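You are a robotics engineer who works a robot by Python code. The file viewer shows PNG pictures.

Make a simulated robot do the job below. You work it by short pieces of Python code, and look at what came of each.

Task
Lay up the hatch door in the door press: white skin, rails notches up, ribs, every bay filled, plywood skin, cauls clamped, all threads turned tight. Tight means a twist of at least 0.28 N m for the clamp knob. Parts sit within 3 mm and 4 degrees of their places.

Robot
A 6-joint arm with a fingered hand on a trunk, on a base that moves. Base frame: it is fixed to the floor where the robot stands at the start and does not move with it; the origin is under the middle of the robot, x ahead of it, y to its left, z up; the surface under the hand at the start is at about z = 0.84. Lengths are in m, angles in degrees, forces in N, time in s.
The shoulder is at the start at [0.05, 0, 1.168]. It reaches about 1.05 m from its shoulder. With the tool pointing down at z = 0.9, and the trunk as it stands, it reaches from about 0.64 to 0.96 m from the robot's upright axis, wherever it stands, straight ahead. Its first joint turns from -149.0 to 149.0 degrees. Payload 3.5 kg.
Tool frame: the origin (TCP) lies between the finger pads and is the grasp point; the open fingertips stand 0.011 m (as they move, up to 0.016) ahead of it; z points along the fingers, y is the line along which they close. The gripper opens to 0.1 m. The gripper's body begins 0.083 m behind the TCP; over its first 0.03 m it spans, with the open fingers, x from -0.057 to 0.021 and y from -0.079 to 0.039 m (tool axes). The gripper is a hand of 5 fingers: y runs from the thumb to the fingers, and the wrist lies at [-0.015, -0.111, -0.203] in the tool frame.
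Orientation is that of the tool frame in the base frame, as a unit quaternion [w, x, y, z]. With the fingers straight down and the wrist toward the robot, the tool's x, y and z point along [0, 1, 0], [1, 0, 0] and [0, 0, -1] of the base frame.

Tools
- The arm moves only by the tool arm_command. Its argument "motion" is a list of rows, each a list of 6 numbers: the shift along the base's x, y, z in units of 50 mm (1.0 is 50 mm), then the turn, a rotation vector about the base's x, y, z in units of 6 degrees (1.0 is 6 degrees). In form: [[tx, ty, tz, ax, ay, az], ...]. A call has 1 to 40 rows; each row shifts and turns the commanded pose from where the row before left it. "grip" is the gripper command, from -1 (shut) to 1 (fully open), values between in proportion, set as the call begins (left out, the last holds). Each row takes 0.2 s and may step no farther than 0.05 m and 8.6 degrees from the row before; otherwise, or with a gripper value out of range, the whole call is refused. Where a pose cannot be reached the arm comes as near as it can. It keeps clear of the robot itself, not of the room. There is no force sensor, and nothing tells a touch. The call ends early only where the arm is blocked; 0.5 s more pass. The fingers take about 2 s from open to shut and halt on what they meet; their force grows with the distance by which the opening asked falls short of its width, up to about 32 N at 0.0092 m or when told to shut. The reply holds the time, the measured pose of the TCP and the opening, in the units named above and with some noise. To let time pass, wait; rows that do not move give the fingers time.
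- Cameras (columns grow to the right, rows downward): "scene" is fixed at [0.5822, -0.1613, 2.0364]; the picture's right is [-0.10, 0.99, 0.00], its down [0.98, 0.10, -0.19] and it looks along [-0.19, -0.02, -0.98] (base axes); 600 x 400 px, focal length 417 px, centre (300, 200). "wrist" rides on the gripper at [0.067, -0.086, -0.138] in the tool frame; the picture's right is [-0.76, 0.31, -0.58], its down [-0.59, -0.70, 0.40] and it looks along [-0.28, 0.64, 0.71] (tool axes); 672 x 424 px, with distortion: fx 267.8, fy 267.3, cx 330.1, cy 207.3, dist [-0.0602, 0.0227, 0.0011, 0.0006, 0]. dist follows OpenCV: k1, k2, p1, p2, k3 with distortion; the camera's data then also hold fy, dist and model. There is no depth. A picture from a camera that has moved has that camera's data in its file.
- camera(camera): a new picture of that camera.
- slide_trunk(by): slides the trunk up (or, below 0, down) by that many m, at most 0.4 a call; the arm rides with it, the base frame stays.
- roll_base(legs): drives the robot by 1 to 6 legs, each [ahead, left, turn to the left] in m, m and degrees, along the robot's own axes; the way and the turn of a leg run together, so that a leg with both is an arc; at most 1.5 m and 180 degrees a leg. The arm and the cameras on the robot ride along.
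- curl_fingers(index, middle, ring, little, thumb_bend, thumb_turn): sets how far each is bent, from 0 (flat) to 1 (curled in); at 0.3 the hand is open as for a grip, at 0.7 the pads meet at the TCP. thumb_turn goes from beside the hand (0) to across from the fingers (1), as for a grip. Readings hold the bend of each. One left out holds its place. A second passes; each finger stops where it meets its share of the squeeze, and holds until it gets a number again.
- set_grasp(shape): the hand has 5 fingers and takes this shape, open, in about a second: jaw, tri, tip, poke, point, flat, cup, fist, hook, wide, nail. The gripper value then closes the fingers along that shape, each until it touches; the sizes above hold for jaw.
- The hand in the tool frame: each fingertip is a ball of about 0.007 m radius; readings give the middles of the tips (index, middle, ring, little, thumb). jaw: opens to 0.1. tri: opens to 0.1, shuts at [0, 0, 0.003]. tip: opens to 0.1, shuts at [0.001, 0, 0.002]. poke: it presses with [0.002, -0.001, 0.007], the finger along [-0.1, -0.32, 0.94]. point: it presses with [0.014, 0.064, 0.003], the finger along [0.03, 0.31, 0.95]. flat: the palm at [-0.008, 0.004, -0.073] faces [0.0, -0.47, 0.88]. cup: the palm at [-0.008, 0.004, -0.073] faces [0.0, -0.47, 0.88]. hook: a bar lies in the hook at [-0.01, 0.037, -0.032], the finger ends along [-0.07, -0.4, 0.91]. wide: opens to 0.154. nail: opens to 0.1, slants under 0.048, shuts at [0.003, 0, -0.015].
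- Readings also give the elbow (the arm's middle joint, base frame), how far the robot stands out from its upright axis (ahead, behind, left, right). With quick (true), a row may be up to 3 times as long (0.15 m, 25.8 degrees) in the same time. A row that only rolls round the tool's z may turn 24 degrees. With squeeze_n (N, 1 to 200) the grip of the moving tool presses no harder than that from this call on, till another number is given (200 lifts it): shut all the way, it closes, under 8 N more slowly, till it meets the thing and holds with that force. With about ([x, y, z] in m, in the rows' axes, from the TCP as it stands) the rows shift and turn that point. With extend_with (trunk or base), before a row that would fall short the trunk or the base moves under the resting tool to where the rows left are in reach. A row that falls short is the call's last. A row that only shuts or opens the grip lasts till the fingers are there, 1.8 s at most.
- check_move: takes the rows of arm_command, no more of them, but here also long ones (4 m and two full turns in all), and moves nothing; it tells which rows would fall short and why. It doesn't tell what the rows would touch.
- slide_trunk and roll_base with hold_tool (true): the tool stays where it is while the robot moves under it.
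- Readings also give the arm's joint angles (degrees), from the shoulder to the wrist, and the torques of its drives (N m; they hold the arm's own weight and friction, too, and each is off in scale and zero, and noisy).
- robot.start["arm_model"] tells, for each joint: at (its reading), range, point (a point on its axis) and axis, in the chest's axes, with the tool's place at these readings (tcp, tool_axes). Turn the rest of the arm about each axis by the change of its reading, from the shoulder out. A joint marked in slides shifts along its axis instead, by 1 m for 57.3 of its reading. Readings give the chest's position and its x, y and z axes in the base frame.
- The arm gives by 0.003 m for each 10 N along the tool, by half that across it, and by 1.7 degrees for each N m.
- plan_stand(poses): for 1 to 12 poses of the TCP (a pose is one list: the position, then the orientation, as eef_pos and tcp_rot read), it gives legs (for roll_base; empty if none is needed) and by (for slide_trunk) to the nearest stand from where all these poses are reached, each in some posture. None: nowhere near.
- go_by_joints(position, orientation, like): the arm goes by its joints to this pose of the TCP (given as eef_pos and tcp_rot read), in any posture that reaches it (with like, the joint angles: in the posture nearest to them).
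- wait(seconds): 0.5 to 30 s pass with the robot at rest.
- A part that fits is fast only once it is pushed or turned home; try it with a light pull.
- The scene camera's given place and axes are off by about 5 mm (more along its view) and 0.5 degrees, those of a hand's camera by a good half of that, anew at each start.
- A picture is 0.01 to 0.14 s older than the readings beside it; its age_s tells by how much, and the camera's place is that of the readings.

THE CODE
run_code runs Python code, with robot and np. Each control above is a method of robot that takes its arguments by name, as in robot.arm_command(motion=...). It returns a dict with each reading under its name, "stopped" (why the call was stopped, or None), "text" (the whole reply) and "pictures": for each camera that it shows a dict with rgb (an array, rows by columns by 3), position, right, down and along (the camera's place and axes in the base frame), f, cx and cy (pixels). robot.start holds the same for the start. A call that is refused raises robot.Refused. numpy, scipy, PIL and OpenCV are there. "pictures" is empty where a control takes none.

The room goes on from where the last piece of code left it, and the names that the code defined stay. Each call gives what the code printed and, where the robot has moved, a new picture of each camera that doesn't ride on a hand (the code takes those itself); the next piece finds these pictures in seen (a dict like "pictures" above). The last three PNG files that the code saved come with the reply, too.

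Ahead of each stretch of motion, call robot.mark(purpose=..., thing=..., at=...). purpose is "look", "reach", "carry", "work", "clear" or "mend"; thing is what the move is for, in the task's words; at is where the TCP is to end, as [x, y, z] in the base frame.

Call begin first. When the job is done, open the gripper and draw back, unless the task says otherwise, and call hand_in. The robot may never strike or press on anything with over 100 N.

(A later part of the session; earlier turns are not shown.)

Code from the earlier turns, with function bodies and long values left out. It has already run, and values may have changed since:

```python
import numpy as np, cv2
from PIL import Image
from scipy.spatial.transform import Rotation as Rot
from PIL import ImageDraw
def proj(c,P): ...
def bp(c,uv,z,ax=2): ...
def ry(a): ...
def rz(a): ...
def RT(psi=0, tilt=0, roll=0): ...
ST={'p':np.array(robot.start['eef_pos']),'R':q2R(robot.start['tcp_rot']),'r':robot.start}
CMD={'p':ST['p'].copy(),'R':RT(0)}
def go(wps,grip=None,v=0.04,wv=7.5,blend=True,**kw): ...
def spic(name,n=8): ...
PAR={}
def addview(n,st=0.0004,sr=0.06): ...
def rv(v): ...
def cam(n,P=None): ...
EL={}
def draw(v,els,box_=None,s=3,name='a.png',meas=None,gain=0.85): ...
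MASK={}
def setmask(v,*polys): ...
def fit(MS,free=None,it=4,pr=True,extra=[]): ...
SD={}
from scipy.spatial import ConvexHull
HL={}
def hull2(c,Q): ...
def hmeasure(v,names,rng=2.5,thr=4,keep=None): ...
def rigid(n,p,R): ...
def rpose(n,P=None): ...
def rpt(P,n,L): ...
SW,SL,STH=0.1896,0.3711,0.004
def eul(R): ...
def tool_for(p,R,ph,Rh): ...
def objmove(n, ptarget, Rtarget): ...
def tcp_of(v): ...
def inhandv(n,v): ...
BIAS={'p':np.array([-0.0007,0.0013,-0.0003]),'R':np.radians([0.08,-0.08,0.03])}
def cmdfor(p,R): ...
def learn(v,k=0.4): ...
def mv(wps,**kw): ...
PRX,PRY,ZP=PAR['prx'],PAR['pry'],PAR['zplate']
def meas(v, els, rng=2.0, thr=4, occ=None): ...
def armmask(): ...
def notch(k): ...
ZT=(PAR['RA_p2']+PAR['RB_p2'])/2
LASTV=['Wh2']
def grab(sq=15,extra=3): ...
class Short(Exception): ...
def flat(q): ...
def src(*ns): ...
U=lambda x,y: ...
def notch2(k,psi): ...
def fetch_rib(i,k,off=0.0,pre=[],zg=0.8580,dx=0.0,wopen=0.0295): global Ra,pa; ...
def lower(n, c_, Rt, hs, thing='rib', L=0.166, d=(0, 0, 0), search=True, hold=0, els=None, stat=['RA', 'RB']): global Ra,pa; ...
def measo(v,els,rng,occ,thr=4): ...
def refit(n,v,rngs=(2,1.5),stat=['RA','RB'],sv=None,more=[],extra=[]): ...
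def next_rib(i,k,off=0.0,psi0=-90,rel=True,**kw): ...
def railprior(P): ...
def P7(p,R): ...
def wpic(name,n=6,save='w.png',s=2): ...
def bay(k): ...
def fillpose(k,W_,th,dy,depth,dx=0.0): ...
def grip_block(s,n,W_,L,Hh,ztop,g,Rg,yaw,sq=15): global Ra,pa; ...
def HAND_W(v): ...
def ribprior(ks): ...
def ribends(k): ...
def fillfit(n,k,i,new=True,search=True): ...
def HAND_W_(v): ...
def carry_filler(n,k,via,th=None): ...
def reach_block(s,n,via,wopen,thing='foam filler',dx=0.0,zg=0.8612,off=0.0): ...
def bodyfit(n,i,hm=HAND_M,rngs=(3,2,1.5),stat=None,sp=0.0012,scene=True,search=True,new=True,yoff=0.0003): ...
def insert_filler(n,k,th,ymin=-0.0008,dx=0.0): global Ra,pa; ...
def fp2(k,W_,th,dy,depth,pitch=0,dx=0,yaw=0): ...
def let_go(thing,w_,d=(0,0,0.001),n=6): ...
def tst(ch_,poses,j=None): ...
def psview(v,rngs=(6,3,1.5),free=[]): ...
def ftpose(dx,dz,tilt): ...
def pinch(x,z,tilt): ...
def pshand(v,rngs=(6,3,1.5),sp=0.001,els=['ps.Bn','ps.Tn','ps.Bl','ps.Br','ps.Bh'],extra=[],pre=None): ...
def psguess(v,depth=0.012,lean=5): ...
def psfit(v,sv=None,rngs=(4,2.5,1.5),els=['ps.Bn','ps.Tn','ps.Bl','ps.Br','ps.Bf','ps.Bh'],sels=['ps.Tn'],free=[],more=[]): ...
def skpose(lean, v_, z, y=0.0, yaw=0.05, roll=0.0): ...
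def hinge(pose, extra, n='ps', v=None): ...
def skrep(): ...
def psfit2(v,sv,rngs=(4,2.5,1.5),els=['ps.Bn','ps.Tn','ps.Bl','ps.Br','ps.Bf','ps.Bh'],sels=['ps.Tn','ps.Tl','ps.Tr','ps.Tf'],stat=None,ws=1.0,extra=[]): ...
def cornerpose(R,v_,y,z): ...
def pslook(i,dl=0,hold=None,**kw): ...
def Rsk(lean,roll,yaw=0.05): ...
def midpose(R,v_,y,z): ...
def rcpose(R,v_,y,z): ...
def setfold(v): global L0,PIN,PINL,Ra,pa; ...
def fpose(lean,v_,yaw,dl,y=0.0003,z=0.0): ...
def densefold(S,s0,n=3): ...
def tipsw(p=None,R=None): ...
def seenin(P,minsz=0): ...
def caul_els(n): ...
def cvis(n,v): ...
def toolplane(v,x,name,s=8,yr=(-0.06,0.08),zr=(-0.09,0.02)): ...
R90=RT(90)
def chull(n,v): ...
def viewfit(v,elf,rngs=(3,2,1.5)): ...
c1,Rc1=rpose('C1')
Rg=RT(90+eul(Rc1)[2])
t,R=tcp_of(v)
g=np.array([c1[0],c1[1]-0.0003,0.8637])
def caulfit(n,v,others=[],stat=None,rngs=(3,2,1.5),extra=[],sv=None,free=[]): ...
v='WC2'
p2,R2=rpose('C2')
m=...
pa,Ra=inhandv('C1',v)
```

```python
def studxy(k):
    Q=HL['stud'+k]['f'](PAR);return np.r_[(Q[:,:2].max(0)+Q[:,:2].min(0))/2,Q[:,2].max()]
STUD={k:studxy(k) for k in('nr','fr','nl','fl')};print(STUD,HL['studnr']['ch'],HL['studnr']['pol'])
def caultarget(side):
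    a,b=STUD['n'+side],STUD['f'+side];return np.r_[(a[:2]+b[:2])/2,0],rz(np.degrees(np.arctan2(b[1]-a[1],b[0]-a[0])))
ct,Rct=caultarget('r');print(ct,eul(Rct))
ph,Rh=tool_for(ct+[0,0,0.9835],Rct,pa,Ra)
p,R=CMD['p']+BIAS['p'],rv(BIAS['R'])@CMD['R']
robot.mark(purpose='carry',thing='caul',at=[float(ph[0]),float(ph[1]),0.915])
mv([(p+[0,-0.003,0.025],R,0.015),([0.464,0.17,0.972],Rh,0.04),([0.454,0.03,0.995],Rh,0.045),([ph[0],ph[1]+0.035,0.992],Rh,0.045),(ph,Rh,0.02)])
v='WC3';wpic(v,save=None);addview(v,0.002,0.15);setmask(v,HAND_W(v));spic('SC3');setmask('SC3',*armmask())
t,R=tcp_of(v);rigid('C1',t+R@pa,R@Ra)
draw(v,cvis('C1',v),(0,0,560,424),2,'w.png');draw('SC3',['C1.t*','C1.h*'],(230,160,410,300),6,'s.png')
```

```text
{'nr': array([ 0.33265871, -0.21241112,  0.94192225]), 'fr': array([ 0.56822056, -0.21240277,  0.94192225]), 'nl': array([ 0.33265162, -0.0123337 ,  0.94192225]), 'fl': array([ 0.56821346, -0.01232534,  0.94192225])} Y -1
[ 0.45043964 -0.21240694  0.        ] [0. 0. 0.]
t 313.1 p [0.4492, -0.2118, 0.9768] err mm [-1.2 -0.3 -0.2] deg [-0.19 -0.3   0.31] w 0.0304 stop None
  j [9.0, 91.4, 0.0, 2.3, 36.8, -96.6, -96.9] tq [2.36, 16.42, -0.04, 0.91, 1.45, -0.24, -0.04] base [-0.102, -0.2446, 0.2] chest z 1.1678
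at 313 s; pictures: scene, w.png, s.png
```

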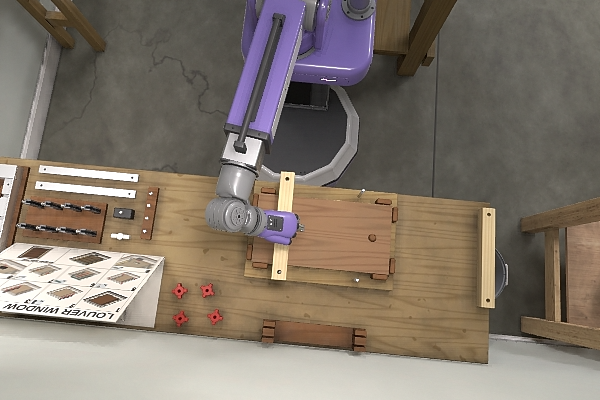

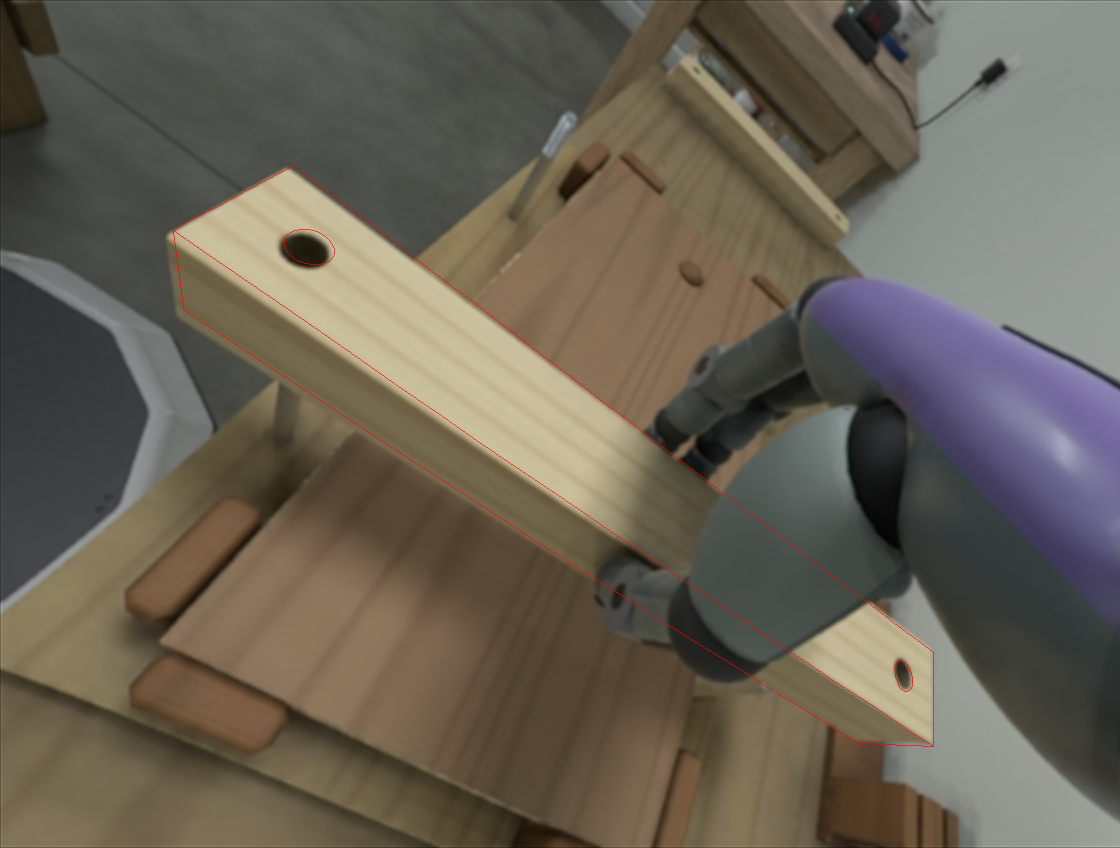

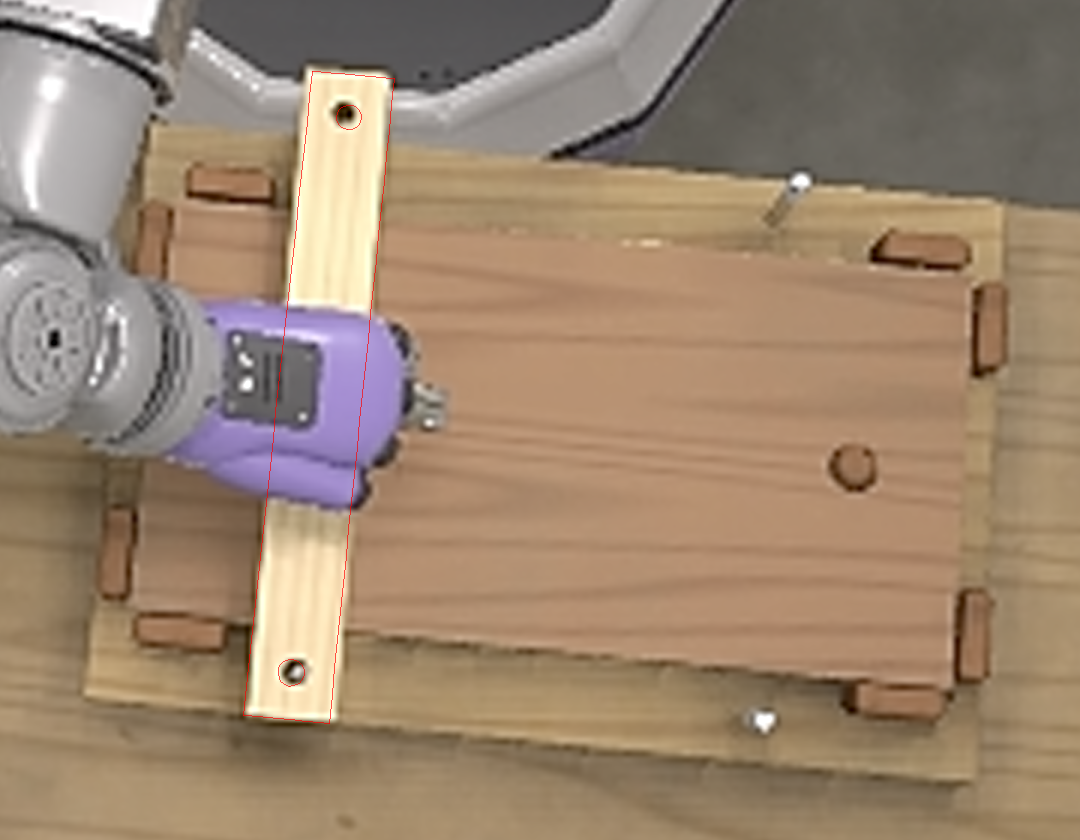

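```python
print({k:(HL[k]['ch'],HL[k]['pol']) for k in HL})
# laid plywood: skin axes x=+v (far), y=+u, z up
rigid('ps',[PRX,PRY,ZT+0.002],np.eye(3))
setmask('SP18',[(310,150),(340,150),(340,204),(310,204)])
print(np.round(EL['ps.Tn']['f'](PAR,np.array([0,1.])),4),np.round(EL['ps.Th']['f'](PAR,np.array([0,.5])),4))
def masked(v,polys,f):
    old=MASK[v].copy()
    for pg in polys:
        o=np.zeros_like(old);cv2.fillPoly(o,[np.clip(np.round(pg),-5000,5000).astype(np.int32)],1);MASK[v]=MASK[v]|cv2.dilate(o,np.ones((7,7) if v[0]=='W' else (3,3),np.uint8))
    try: return f()
    finally: MASK[v]=old
def drawh(v,names,els,box_,s,name,meas=None):
    draw(v,els,box_,s,name,meas=meas);im=Image.open(name);d=ImageDraw.Draw(im,'RGBA');c=cam(v);b=box_
    T=lambda p:((p[0]-b[0]+0.5)*s-0.5,(p[1]-b[1]+0.5)*s-0.5)
    for e in names:
        Q=HL[e]['f'](PAR)
        if (((Q-c['position'])@c['along'])/np.linalg.norm(Q-c['position'],axis=1)).min()<0.5: continue
        V,eq=hull2(c,Q);d.line([T(p) for p in np.r_[V,V[:1]]],fill=(0,255,0,150))
    im.save(name)
GU=['gLnr','gSnr','gLfr','gSfr','gLnl','gSnl','gLfl','gSfl'];SU=['studnr','studfr','studnl','studfl']
drawh('WC3',GU+SU+['peg'],['ps.Tn','ps.Tf','ps.Tr','ps.Tl','ps.Th'],(0,30,460,424),3,'w.png')
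```

```text
{'gLnr': ('g', -1), 'gSnr': ('g', -1), 'studnr': ('Y', -1), 'gLfr': ('g', -1), 'gSfr': ('g', -1), 'studfr': ('Y', -1), 'gLnl': ('g', -1), 'gSnl': ('g', -1), 'studnl': ('Y', -1), 'gLfl': ('g', -1), 'gSfl': ('g', -1), 'studfl': ('Y', -1), 'peg': ('g', -1), 'ws': ('L', 1), 'topnl': ('Y', -1), 'topnr': ('Y', -1), 'ps': ('L', 1)}
[[ 0.3556 -0.2928  0.8894]
 [ 0.3556  0.0783  0.8894]] [[0.4614 0.0289 0.8894]
 [0.4394 0.0289 0.8894]]
at 313 s; pictures: w.png
```

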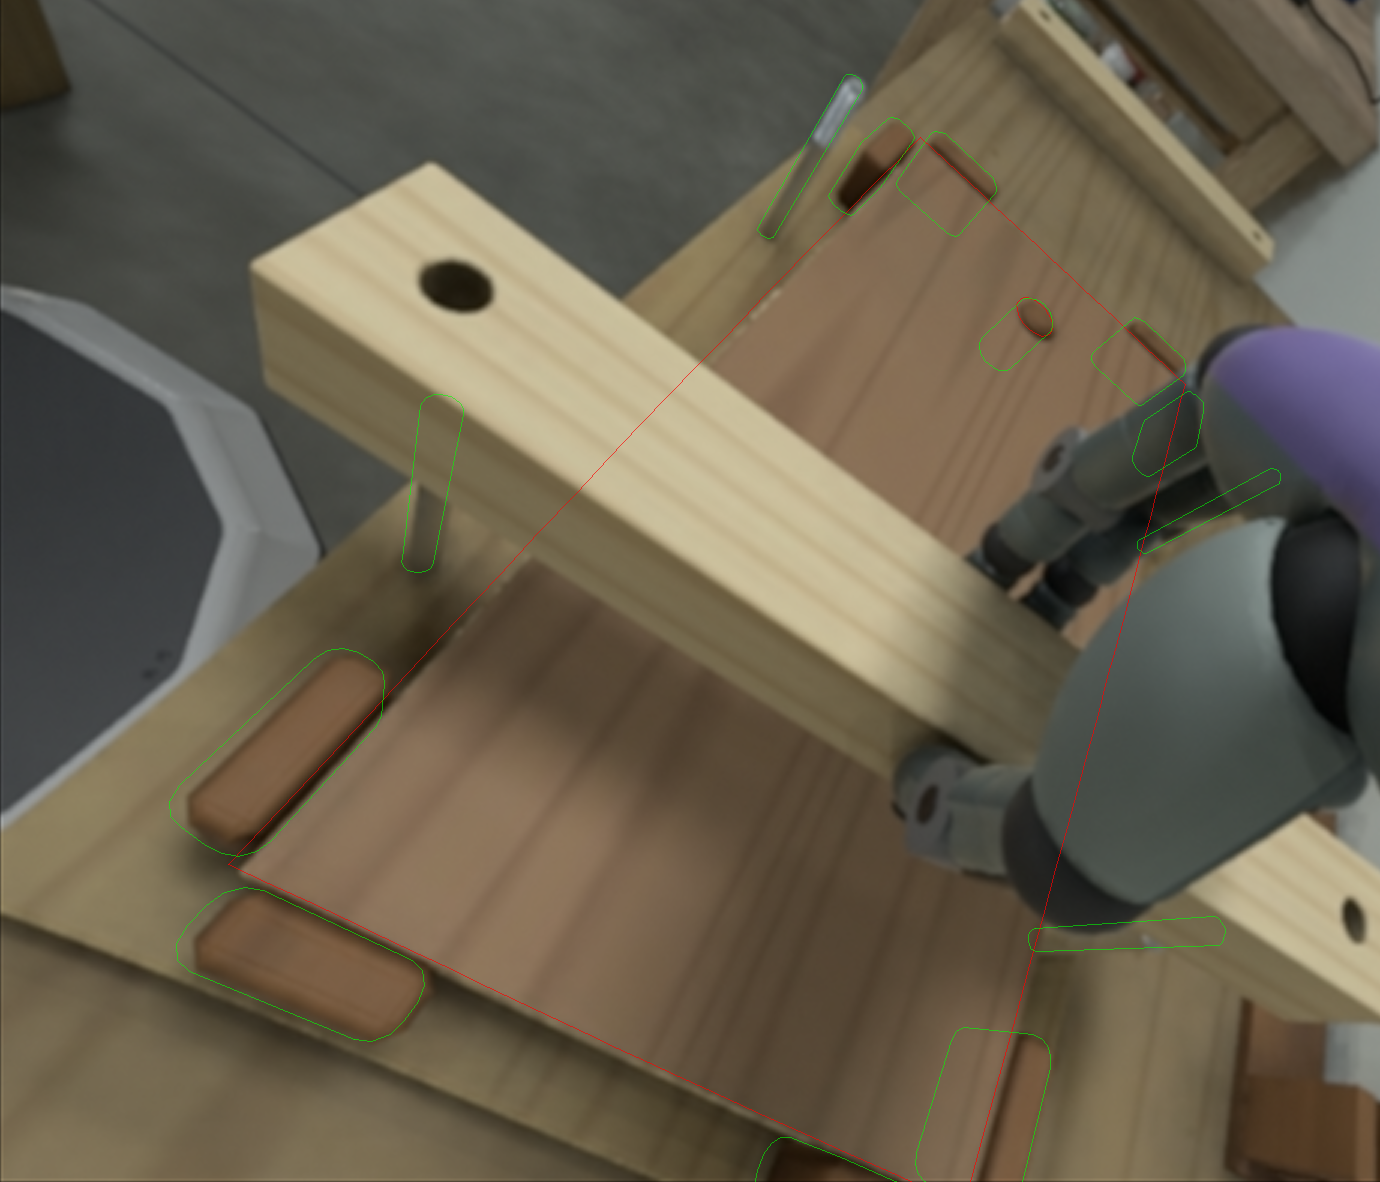

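```python
def pspoly(v):
    c=cam(v);Q=rpt(PAR,'ps',[(x*SW/2,y*SL/2,0.002) for x in np.linspace(-1,1,9) for y in np.linspace(-1,1,25)]);Q=Q[((Q-c['position'])@c['along'])/np.linalg.norm(Q-c['position'],axis=1)>0.42];uv=proj(c,Q);return uv[ConvexHull(uv).vertices]
def pstat(occn,hulls=GU,studs=SU,pse=['ps.Tn','ps.Tf','ps.Tl']):
    def f(v,rng):
        oc=[chull(n,v) for n in occn]
        return masked(v,oc+[pspoly(v)],lambda:hmeasure(v,hulls,rng+0.5,4))+masked(v,oc,lambda:hmeasure(v,studs,rng+0.5,3))+(meas(v,pse,rng,occ=oc) if pse and rng<2.5 else [])
    return f
for rng in(1.5,1.2,1.0):
    m=meas('SP18',['ps.Tn','ps.Tf','ps.Tr','ps.Tl'],rng,thr=6);fit(m,['ps_p0','ps_p1','ps_q2'],pr=False)
print('plywood',np.round((rpose('ps')[0]-[PRX,PRY,ZT])*1e3,1),eul(rpose('ps')[1]))
def holes(n):
    p,R=rpose(n);side='r' if p[1]<PRY else 'l'
    for a,x in(('n',-1),('f',1)):
        b=p+R@[x*PAR['cP'],0,-PAR['cH']];t=p+R@[x*PAR['cP'],0,0];print('   hole',a,'bottom - stud top',np.round((b-STUD[a+side])*1e3,1),' top',np.round((t-STUD[a+side])*1e3,1))
v='WC3'
m=caulfit('C1',v,stat=pstat(['C1']),rngs=(5,4,3,2,1.5),sv='SC3');holes('C1')
print(' | '.join('%s %s %d %.2f'%(x['v'][0],x['e'],len(x['r']),np.median(x['r'])) for x in m))
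t,R=tcp_of(v);print(np.round((t-CMD['p'])*1e3,1),np.round([np.degrees(PAR[v+'_r%d'%k]) for k in range(3)],2))
drawh(v,GU+SU,['ps.Tn','ps.Tf','ps.Tr','ps.Tl']+cvis('C1',v),(0,30,480,424),3,'w.png',meas=m);draw('SC3',['C1.t*','C1.h*'],(255,165,315,290),9,'s.png')
```

```text
plywood [ 0.7 -0.5  2. ] [0.   0.   0.01]
n 695 med|r| 0.173 out 0.02
C1 [ 0.45   -0.2133  0.9851] rpy [-0.04  0.31  0.82] | in hand [-1.9 -0.4 -7.7] [0.01 0.39 0.42] view [-1.   0.3  1.3] sd [0.13 0.1  0.11]
   hole n bottom - stud top [-0.7 -2.6 11.2]  top [-0.5 -2.6 43.8]
   hole f bottom - stud top [-0.7  0.8 10. ]  top [-0.5  0.8 42.6]
W C1.tn 43 -0.02 | W C1.tf 27 -0.08 | W C1.tr 45 0.03 | W C1.tl 36 -0.04 | W C1.ur 38 0.12 | W C1.vnr 23 -0.07 | W C1.vfr 21 -0.06 | W C1.hn 46 -0.03 | W C1.hf 25 -0.13 | W gLnr 26 0.13 | W gSnr 28 0.09 | W gLfr 11 -0.25 | W gLnl 26 0.17 | W gSnl 19 -0.19 | W gSfl 9 -0.06 | W studnr 18 -0.03 | W studnl 68 -0.16 | W ps.Tn 41 -0.50 | W ps.Tf 16 -0.30 | W ps.Tl 21 0.36 | S C1.tn 7 0.05 | S C1.tf 7 0.03 | S C1.tr 36 -0.08 | S C1.tl 38 -0.11 | S C1.hn 10 -0.29 | S C1.hf 10 -0.06
[-2.3 -1.4  0.4] [-0.12  0.15 -0.05]
at 313 s; pictures: w.png, s.png
```

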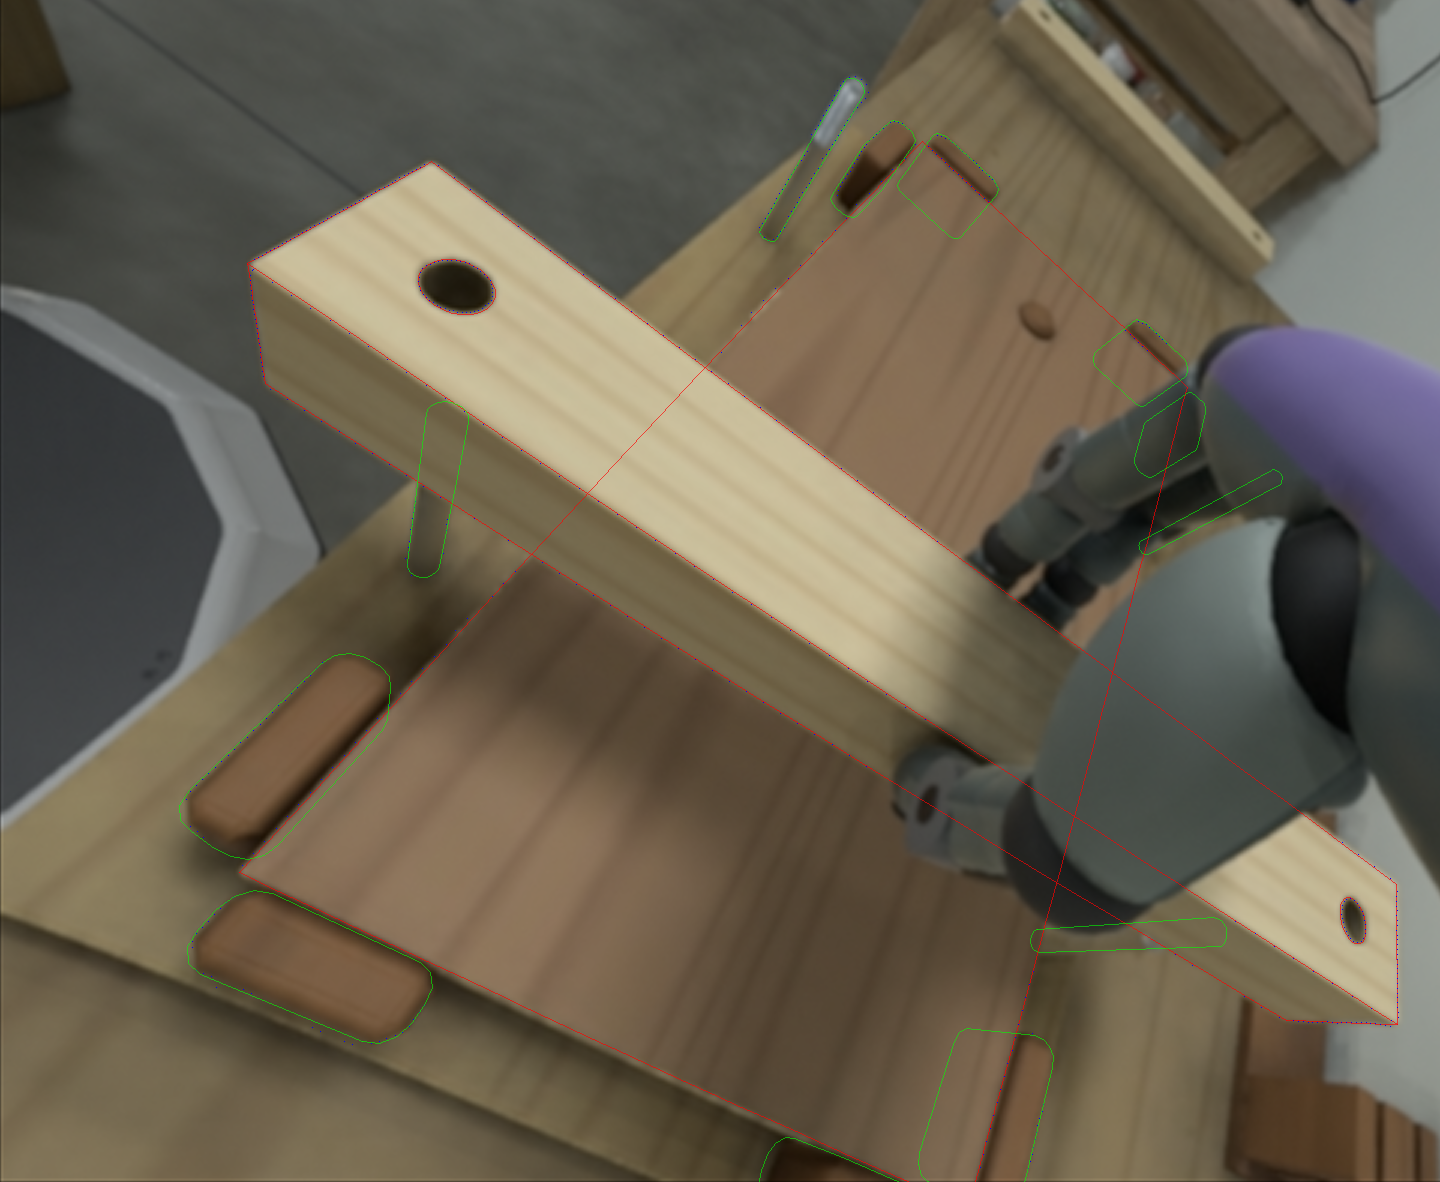

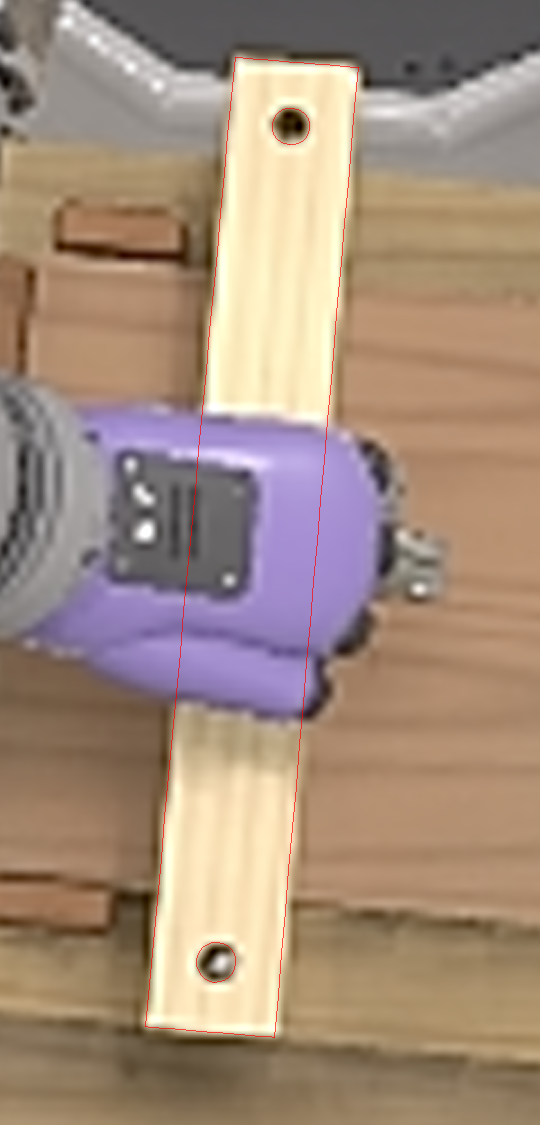

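```python
def caulstep(n,ct,Rct,hs,i,occ,hold=0,pse=['ps.Tn','ps.Tf','ps.Tl'],others=[]):
    global pa,Ra
    pa,Ra=inhandv(n,LASTV[0])
    w=[objmove(n,ct+[0,0,h],Rct)+(s,) for h,s in hs]
    robot.mark(purpose='carry',thing='caul',at=[float(x) for x in w[-1][0]])
    t0,R0=tcp_of(LASTV[0]);e=t0-CMD['p'];go(w,hold=hold)
    v='WC%s'%i;sv='SC%s'%i;wpic(v,save=None);addview(v,0.002,0.15);setmask(v,HAND_W(v));spic(sv);setmask(sv,*armmask());LASTV[0]=v
    t,R=tcp_of(v);tp=0.3*t+0.7*(CMD['p']+e)
    for k in range(3): PAR[v+'_t%d'%k]=(tp-t)[k]
    rigid(n,tp+R@pa,R@Ra)
    m=caulfit(n,v,others,stat=pstat(occ,pse=pse),rngs=(4,3,2,1.5),sv=sv);holes(n)
    drawh(v,GU+SU,cvis(n,v),(0,30,480,424),2.5 if 0 else 2,'w.png',meas=m)
    u=int(proj(cam('S0'),rpose(n)[0])[0][0]);draw(sv,[n+'.t*',n+'.h*'],(u-30,165,u+30,295),7,'s.png');return m
LASTV[0]='WC3'
m=caulstep('C1',ct,Rct,[(0.9765,0.005)],4,['C1'])
```

```text
t 313.8 p [0.4483, -0.2095, 0.968] err mm [-2.6  1.2 -0.4] deg [-0.23 -0.33  0.55] w 0.0304 stop None
  j [8.8, 90.5, 0.0, 2.1, 36.9, -95.0, -97.0] tq [2.67, 16.44, 0.14, 0.64, 1.55, -0.21, -0.07] base [-0.102, -0.2446, 0.2] chest z 1.1678
n 705 med|r| 0.174 out 0.017
C1 [ 0.4492 -0.2112  0.9764] rpy [-0.03 -0.15  0.07] | in hand [-1.8 -0.4 -7.7] [0.04 0.28 0.4 ] view [-0.8 -0.4 -0.1] sd [0.12 0.09 0.11]
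   hole n bottom - stud top [-1.1  1.   1.6]  top [-1.2  1.  34.2]
   hole f bottom - stud top [-1.1  1.3  2.2]  top [-1.2  1.3 34.8]
at 314 s; pictures: scene, w.png, s.png
```

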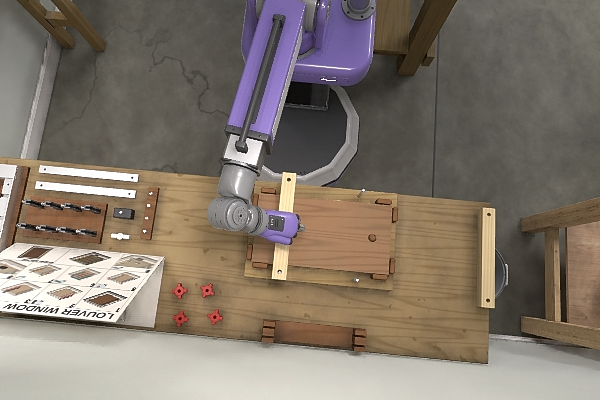

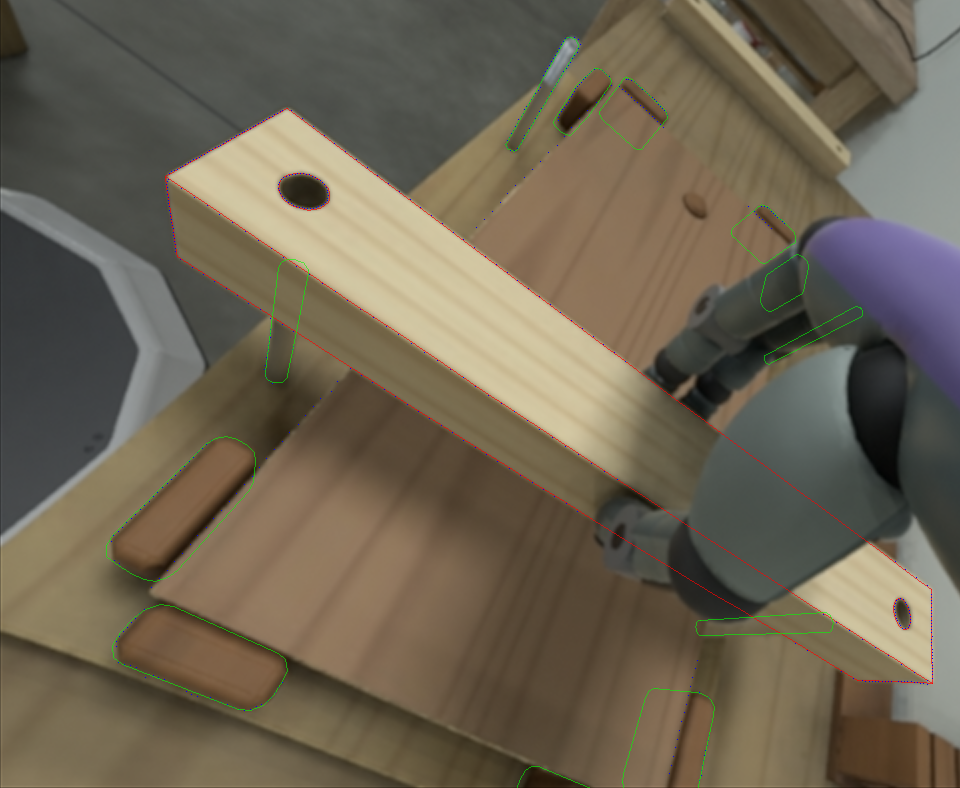

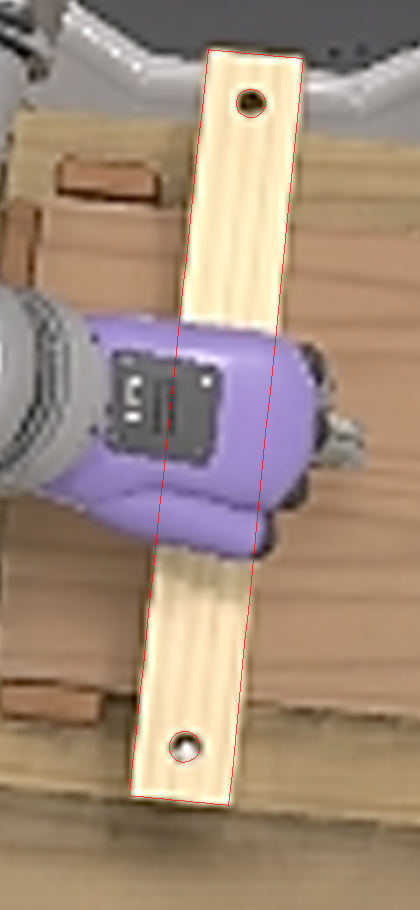

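```python
m=caulstep('C1',ct+[-0.0002,0.0002,0],Rct,[(0.9755,0.003),(0.966,0.004)],5,['C1'])
```

```text
t 314.9 p [0.4501, -0.2119, 0.9585] err mm [-1.8 -0.3  0.5] deg [-0.26 -0.25  0.27] w 0.0304 stop None
  j [9.0, 89.3, 0.0, 2.3, 36.8, -94.3, -97.5] tq [2.69, 16.67, 0.03, -0.31, 1.42, -0.36, -0.05] base [-0.102, -0.2446, 0.2] chest z 1.1678
n 701 med|r| 0.172 out 0.02
C1 [ 0.4516 -0.2131  0.9658] rpy [-0.03  0.19 -0.14] | in hand [-1.8 -0.4 -7.7] [0.04 0.35 0.41] view [-0.7 -0.5  0.8] sd [0.12 0.08 0.1 ]
   hole n bottom - stud top [ 1.1 -0.4 -8.4]  top [ 1.2 -0.4 24.2]
   hole f bottom - stud top [ 1.1 -1.  -9.2]  top [ 1.2 -1.  23.4]
at 315 s; pictures: scene, w.png, s.png
```

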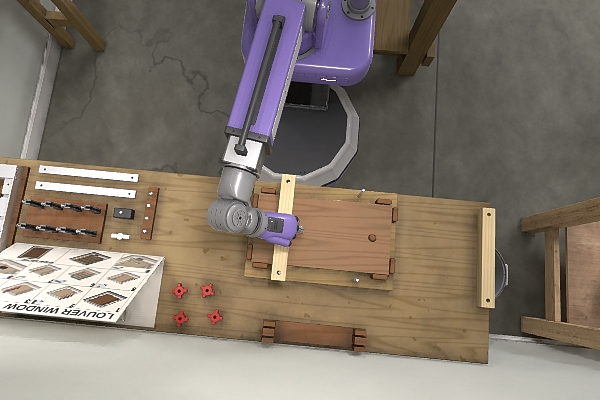

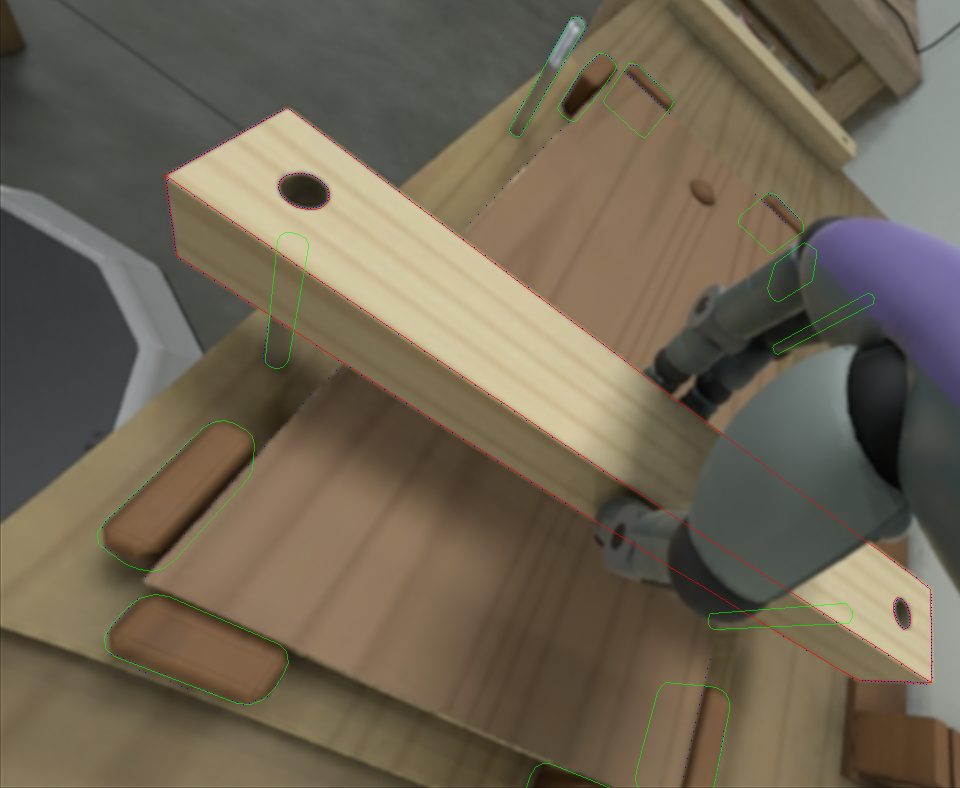

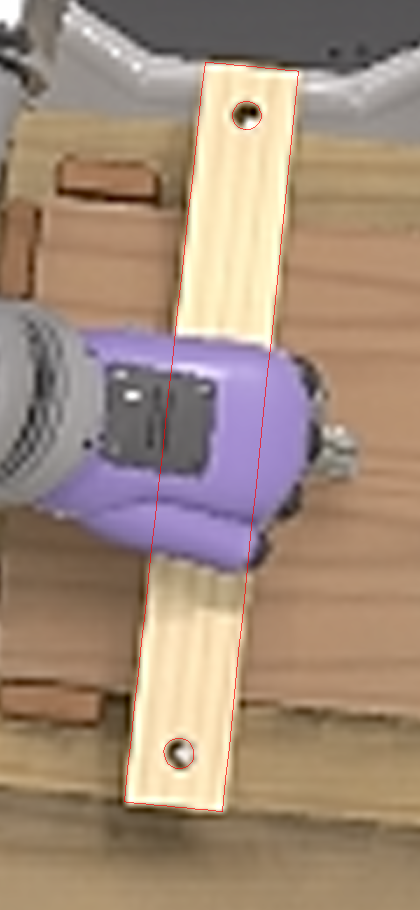

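```python
m=caulstep('C1',ct+[0.0006,-0.0003,0],rz(-0.07)@ry(0.1)@Rct,[(0.930,0.012),(0.9226,0.005)],6,['C1'])
```

```text
t 316.4 p [0.4486, -0.2117, 0.9147] err mm [-2.7 -0.5 -0.1] deg [-0.29 -0.16  0.09] w 0.03 stop None
  j [9.1, 84.6, 0.0, 2.3, 36.7, -90.5, -100.3] tq [2.67, 14.75, 0.03, -2.57, 0.71, -0.56, 0.01] base [-0.102, -0.2445, 0.2] chest z 1.1678
n 684 med|r| 0.208 out 0.031
C1 [ 0.4496 -0.2134  0.9231] rpy [-0.09  0.1  -0.04] | in hand [-1.8 -0.2 -7.9] [-0.06  0.28  0.5 ] view [-0.6  0.3 -0.2] sd [0.11 0.07 0.1 ]
   hole n bottom - stud top [ -1.   -1.  -51.2]  top [ -0.9  -0.9 -18.6]
   hole f bottom - stud top [ -0.9  -1.1 -51.6]  top [ -0.9  -1.1 -19. ]
at 316 s; pictures: scene, w.png, s.png
```

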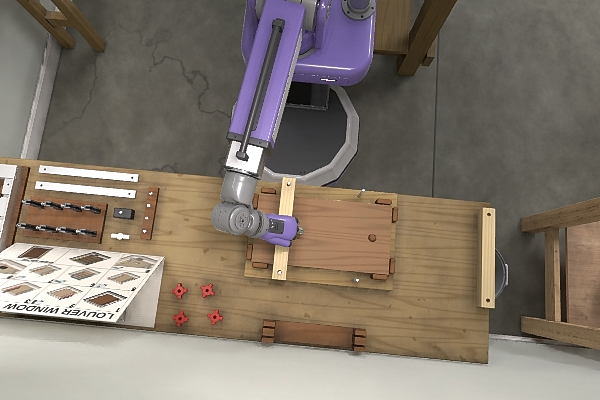

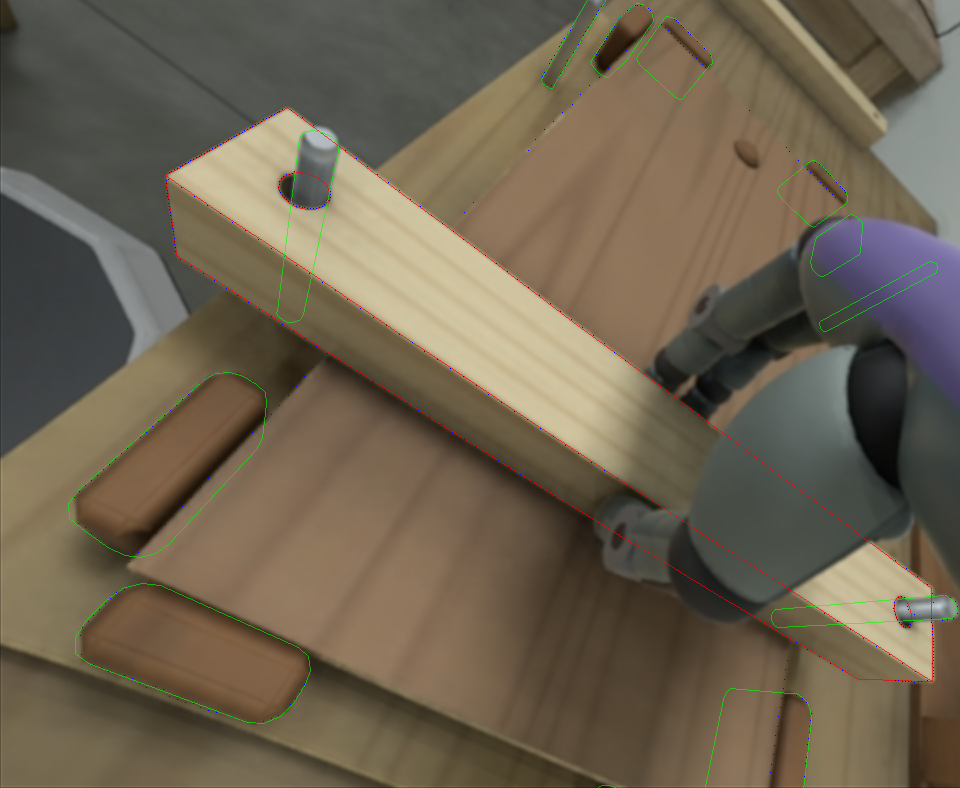

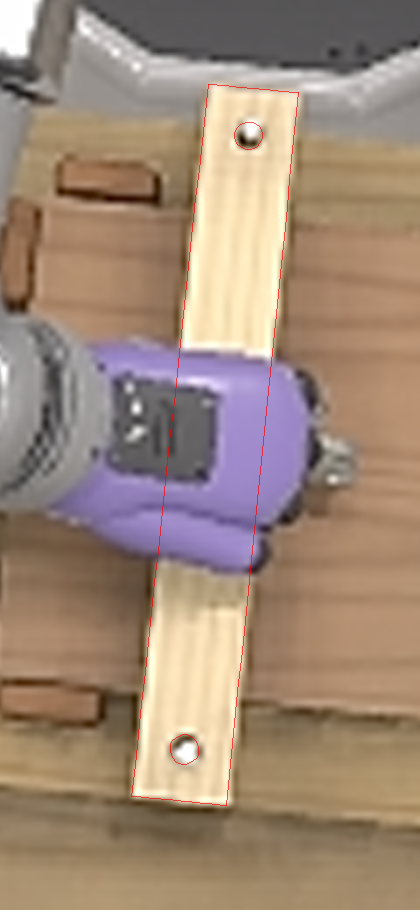

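```python
let_go('caul',0.046,d=(0.0003,0.0003,0.0005),n=4)
c2,Rc2=rpose('C2');Rg=RT(90+eul(Rc2)[2]);g=np.array([c2[0],c2[1],0.8630])
BIAS['p']=np.array([-0.0012,-0.0008,-0.0010])
p=CMD['p']+BIAS['p']
robot.mark(purpose='reach',thing='caul',at=[float(x) for x in g])
mv([(p+[0,0,0.032],Rg,0.018),(p+[0.003,0.07,0.05],Rg,0.04),([g[0]-0.002,g[1]-0.07,0.945],Rg,0.046),(g+[0,-0.002,0.045],Rg,0.035),(g+[0,0,0.026],Rg,0.016)])
v='WC7';wpic(v,save=None);addview(v,0.002,0.15);setmask(v,HAND_W(v))
m=viewfit(v,lambda r:meas(v,cvis('C2',v),r),rngs=(4,3,2,1.5))
t,R=tcp_of(v);print('tips rel caul',np.round((t+np.array(ST['r']['fingertips'])@R.T-c2)*1e3,1).tolist())
draw(v,cvis('C2',v),(0,0,560,424),2,'w.png',meas=m)
```

```text
t 318.4 w 0.0476 [0.52, 0.51, 0.94, 0.96, 0.51, 1.0]
t 322.9 p [0.4686, 0.3521, 0.8874] err mm [-2.8 -2.4 -2.6] deg [-0.28 -0.41  0.28] w 0.0476 stop None
  j [-42.1, 84.0, 0.0, 13.9, 30.6, -60.7, -57.7] tq [2.53, 22.7, 0.11, -2.02, 1.07, 0.43, -0.09] base [-0.102, -0.2446, 0.2] chest z 1.167
n 278 med|r| 0.125 out 0.0
tcp [0.4685 0.3514 0.8867] - cmd [-2.9 -3.  -3.3] [-0.45 -0.26  0.31] view [-1.1  0.4 -0.5] sd [0.37 0.3  0.21]
tips rel caul [[-10.4, 27.7, 11.2], [6.2, 27.7, 11.6], [22.5, -19.1, 55.8], [32.0, -18.2, 63.1], [-2.2, -32.9, 11.9]]
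at 323 s; pictures: scene, w.png
```

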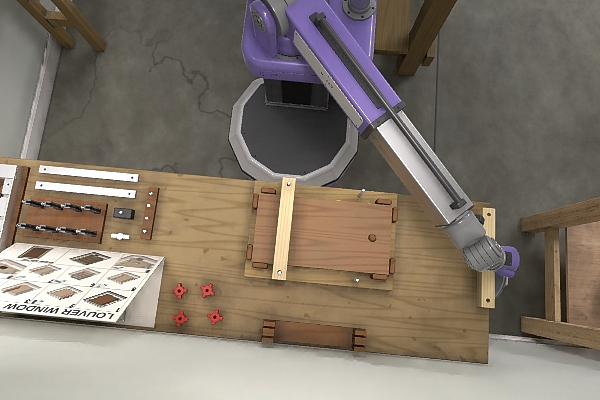

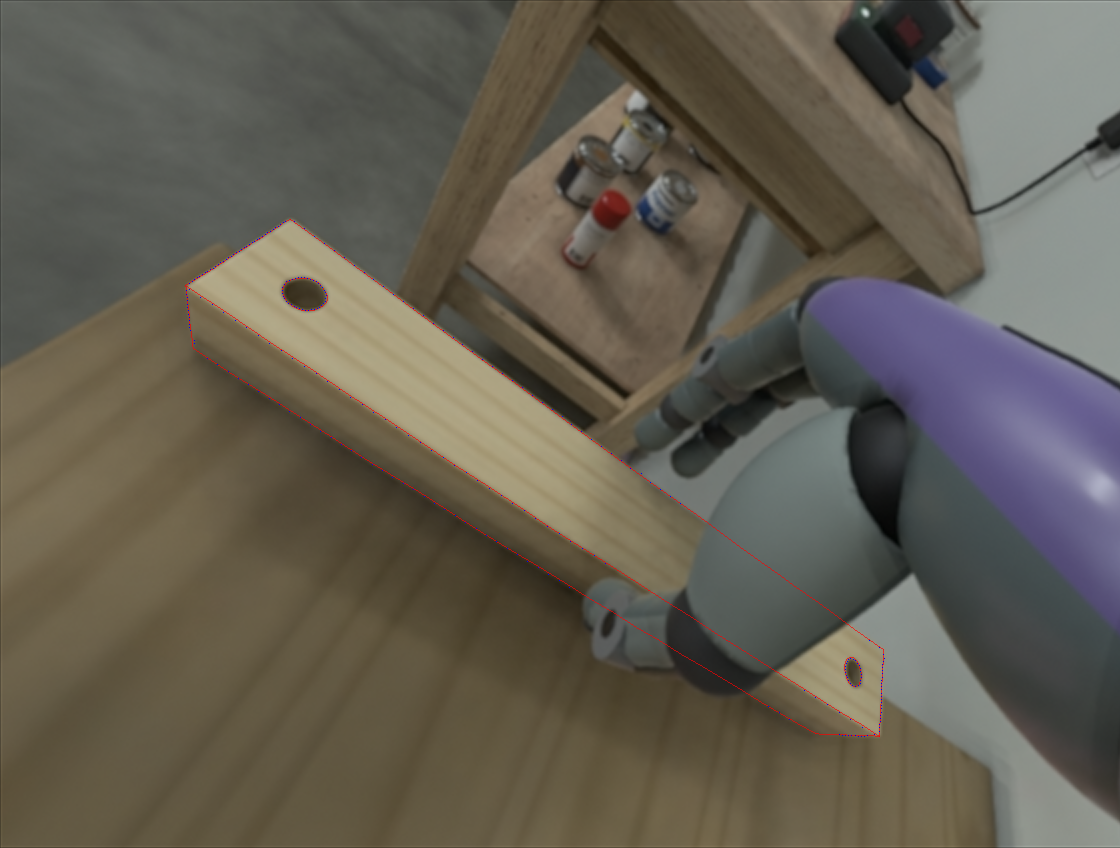

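```python
learn(v,0.6)
mv([(g+[0,0,0.014],Rg,0.01),(g,Rg,0.008)])
grab(18)
v='WC8';wpic(v,save=None);addview(v,0.0015,0.12);setmask(v,HAND_W(v))
t,R=tcp_of(v);rigid('C2',t+R@[-0.001,0,-0.008],Rc2)
m=caulfit('C2',v,rngs=(5,4,3,2,1.5),extra=[lambda P:(P['C2_p2']-0.872)/0.0004]);pa,Ra=inhandv('C2',v)
assert 0.028<ST['r']['gripper_width']<0.034 and np.abs(pa[:2]).max()<0.004
ct,Rct=caultarget('l');ph,Rh=tool_for(ct+[0,0,0.981],Rct,pa,Ra)
p,R=CMD['p']+BIAS['p'],rv(BIAS['R'])@CMD['R']
robot.mark(purpose='carry',thing='caul',at=[float(ph[0]),float(ph[1]),0.915])
w=[cmdfor(p+[0,-0.002,0.025],R)+(0.015,)];BIAS['p']=np.array([-0.002,-0.001,-0.0003]);BIAS['R']=np.radians([-0.25,-0.15,0.3])
go(w+[cmdfor(a,Rh)+(s,) for a,s in[([0.463,0.23,0.965],0.04),([0.454,0.12,0.988],0.045),([ph[0],ph[1]+0.035,0.986],0.045),(ph,0.02)]])
v='WC9';sv='SC9';wpic(v,save=None);addview(v,0.002,0.15);setmask(v,HAND_W(v));spic(sv);setmask(sv,*armmask());LASTV[0]=v
t,R=tcp_of(v);rigid('C2',t+R@pa,R@Ra)
m=caulfit('C2',v,stat=pstat(['C2','C1'],pse=['ps.Tn','ps.Tl']),rngs=(5,4,3,2,1.5),sv=sv);holes('C2')
drawh(v,GU+SU,cvis('C2',v),(0,30,480,424),2,'w.png',meas=m);draw(sv,['C2.t*','C2.h*'],(330,165,400,295),7,'s.png')
```

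```text
err [-2.8 -2.9 -3.1] bias [-2.2 -2.  -2.3] [-0.38 -0.14  0.31]
t 324.0 p [0.4718, 0.3565, 0.8629] err mm [-0.6  0.8 -2.4] deg [-0.38 -0.36  0.28] w 0.0476 stop None
  j [-42.2, 82.2, 0.0, 14.3, 31.1, -59.1, -58.7] tq [2.0, 23.45, 0.12, -2.69, 0.93, 0.5, 0.03] base [-0.102, -0.2446, 0.2] chest z 1.167
grab t 326.2 w 0.0291 tips [[0.0079, 0.0203, 0.0035], [-0.0091, 0.0208, 0.0035], [0.0, -0.0238, 0.0031]] bend [0.59, 0.59, 1.0, 1.0, 0.56, 1.0]
n 295 med|r| 0.124 out 0.003
C2 [0.4711 0.3541 0.872 ] rpy [ 0.25 -0.07 -0.31] | in hand [-1.3 -0.9 -9.1] [ 0.26  0.26 -0.41] view [-0.   0.  -0.4] sd [1.52 1.51 0.39]
t 329.0 p [0.4485, -0.01, 0.9725] err mm [-2.6  0.5  0.3] deg [-0.1  -0.46  0.34] w 0.0291 stop None
  j [-13.1, 91.0, 0.0, 2.7, 36.2, -82.7, -79.6] tq [1.76, 17.81, -0.01, 0.54, 1.42, -0.01, 0.02] base [-0.102, -0.2445, 0.2] chest z 1.1677
n 480 med|r| 0.131 out 0.002
C2 [ 0.4498 -0.0129  0.9815] rpy [-0.08 -0.12 -0.07] | in hand [-1.4 -0.9 -8.9] [-0.08  0.44 -0.54] view [-0.  -0.9  0.1] sd [0.15 0.15 0.41]
   hole n bottom - stud top [-0.6 -0.5  6.7]  top [-0.7 -0.4 39.3]
   hole f bottom - stud top [-0.5 -0.8  7.2]  top [-0.6 -0.7 39.8]
at 329 s; pictures: scene, w.png, s.png
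```

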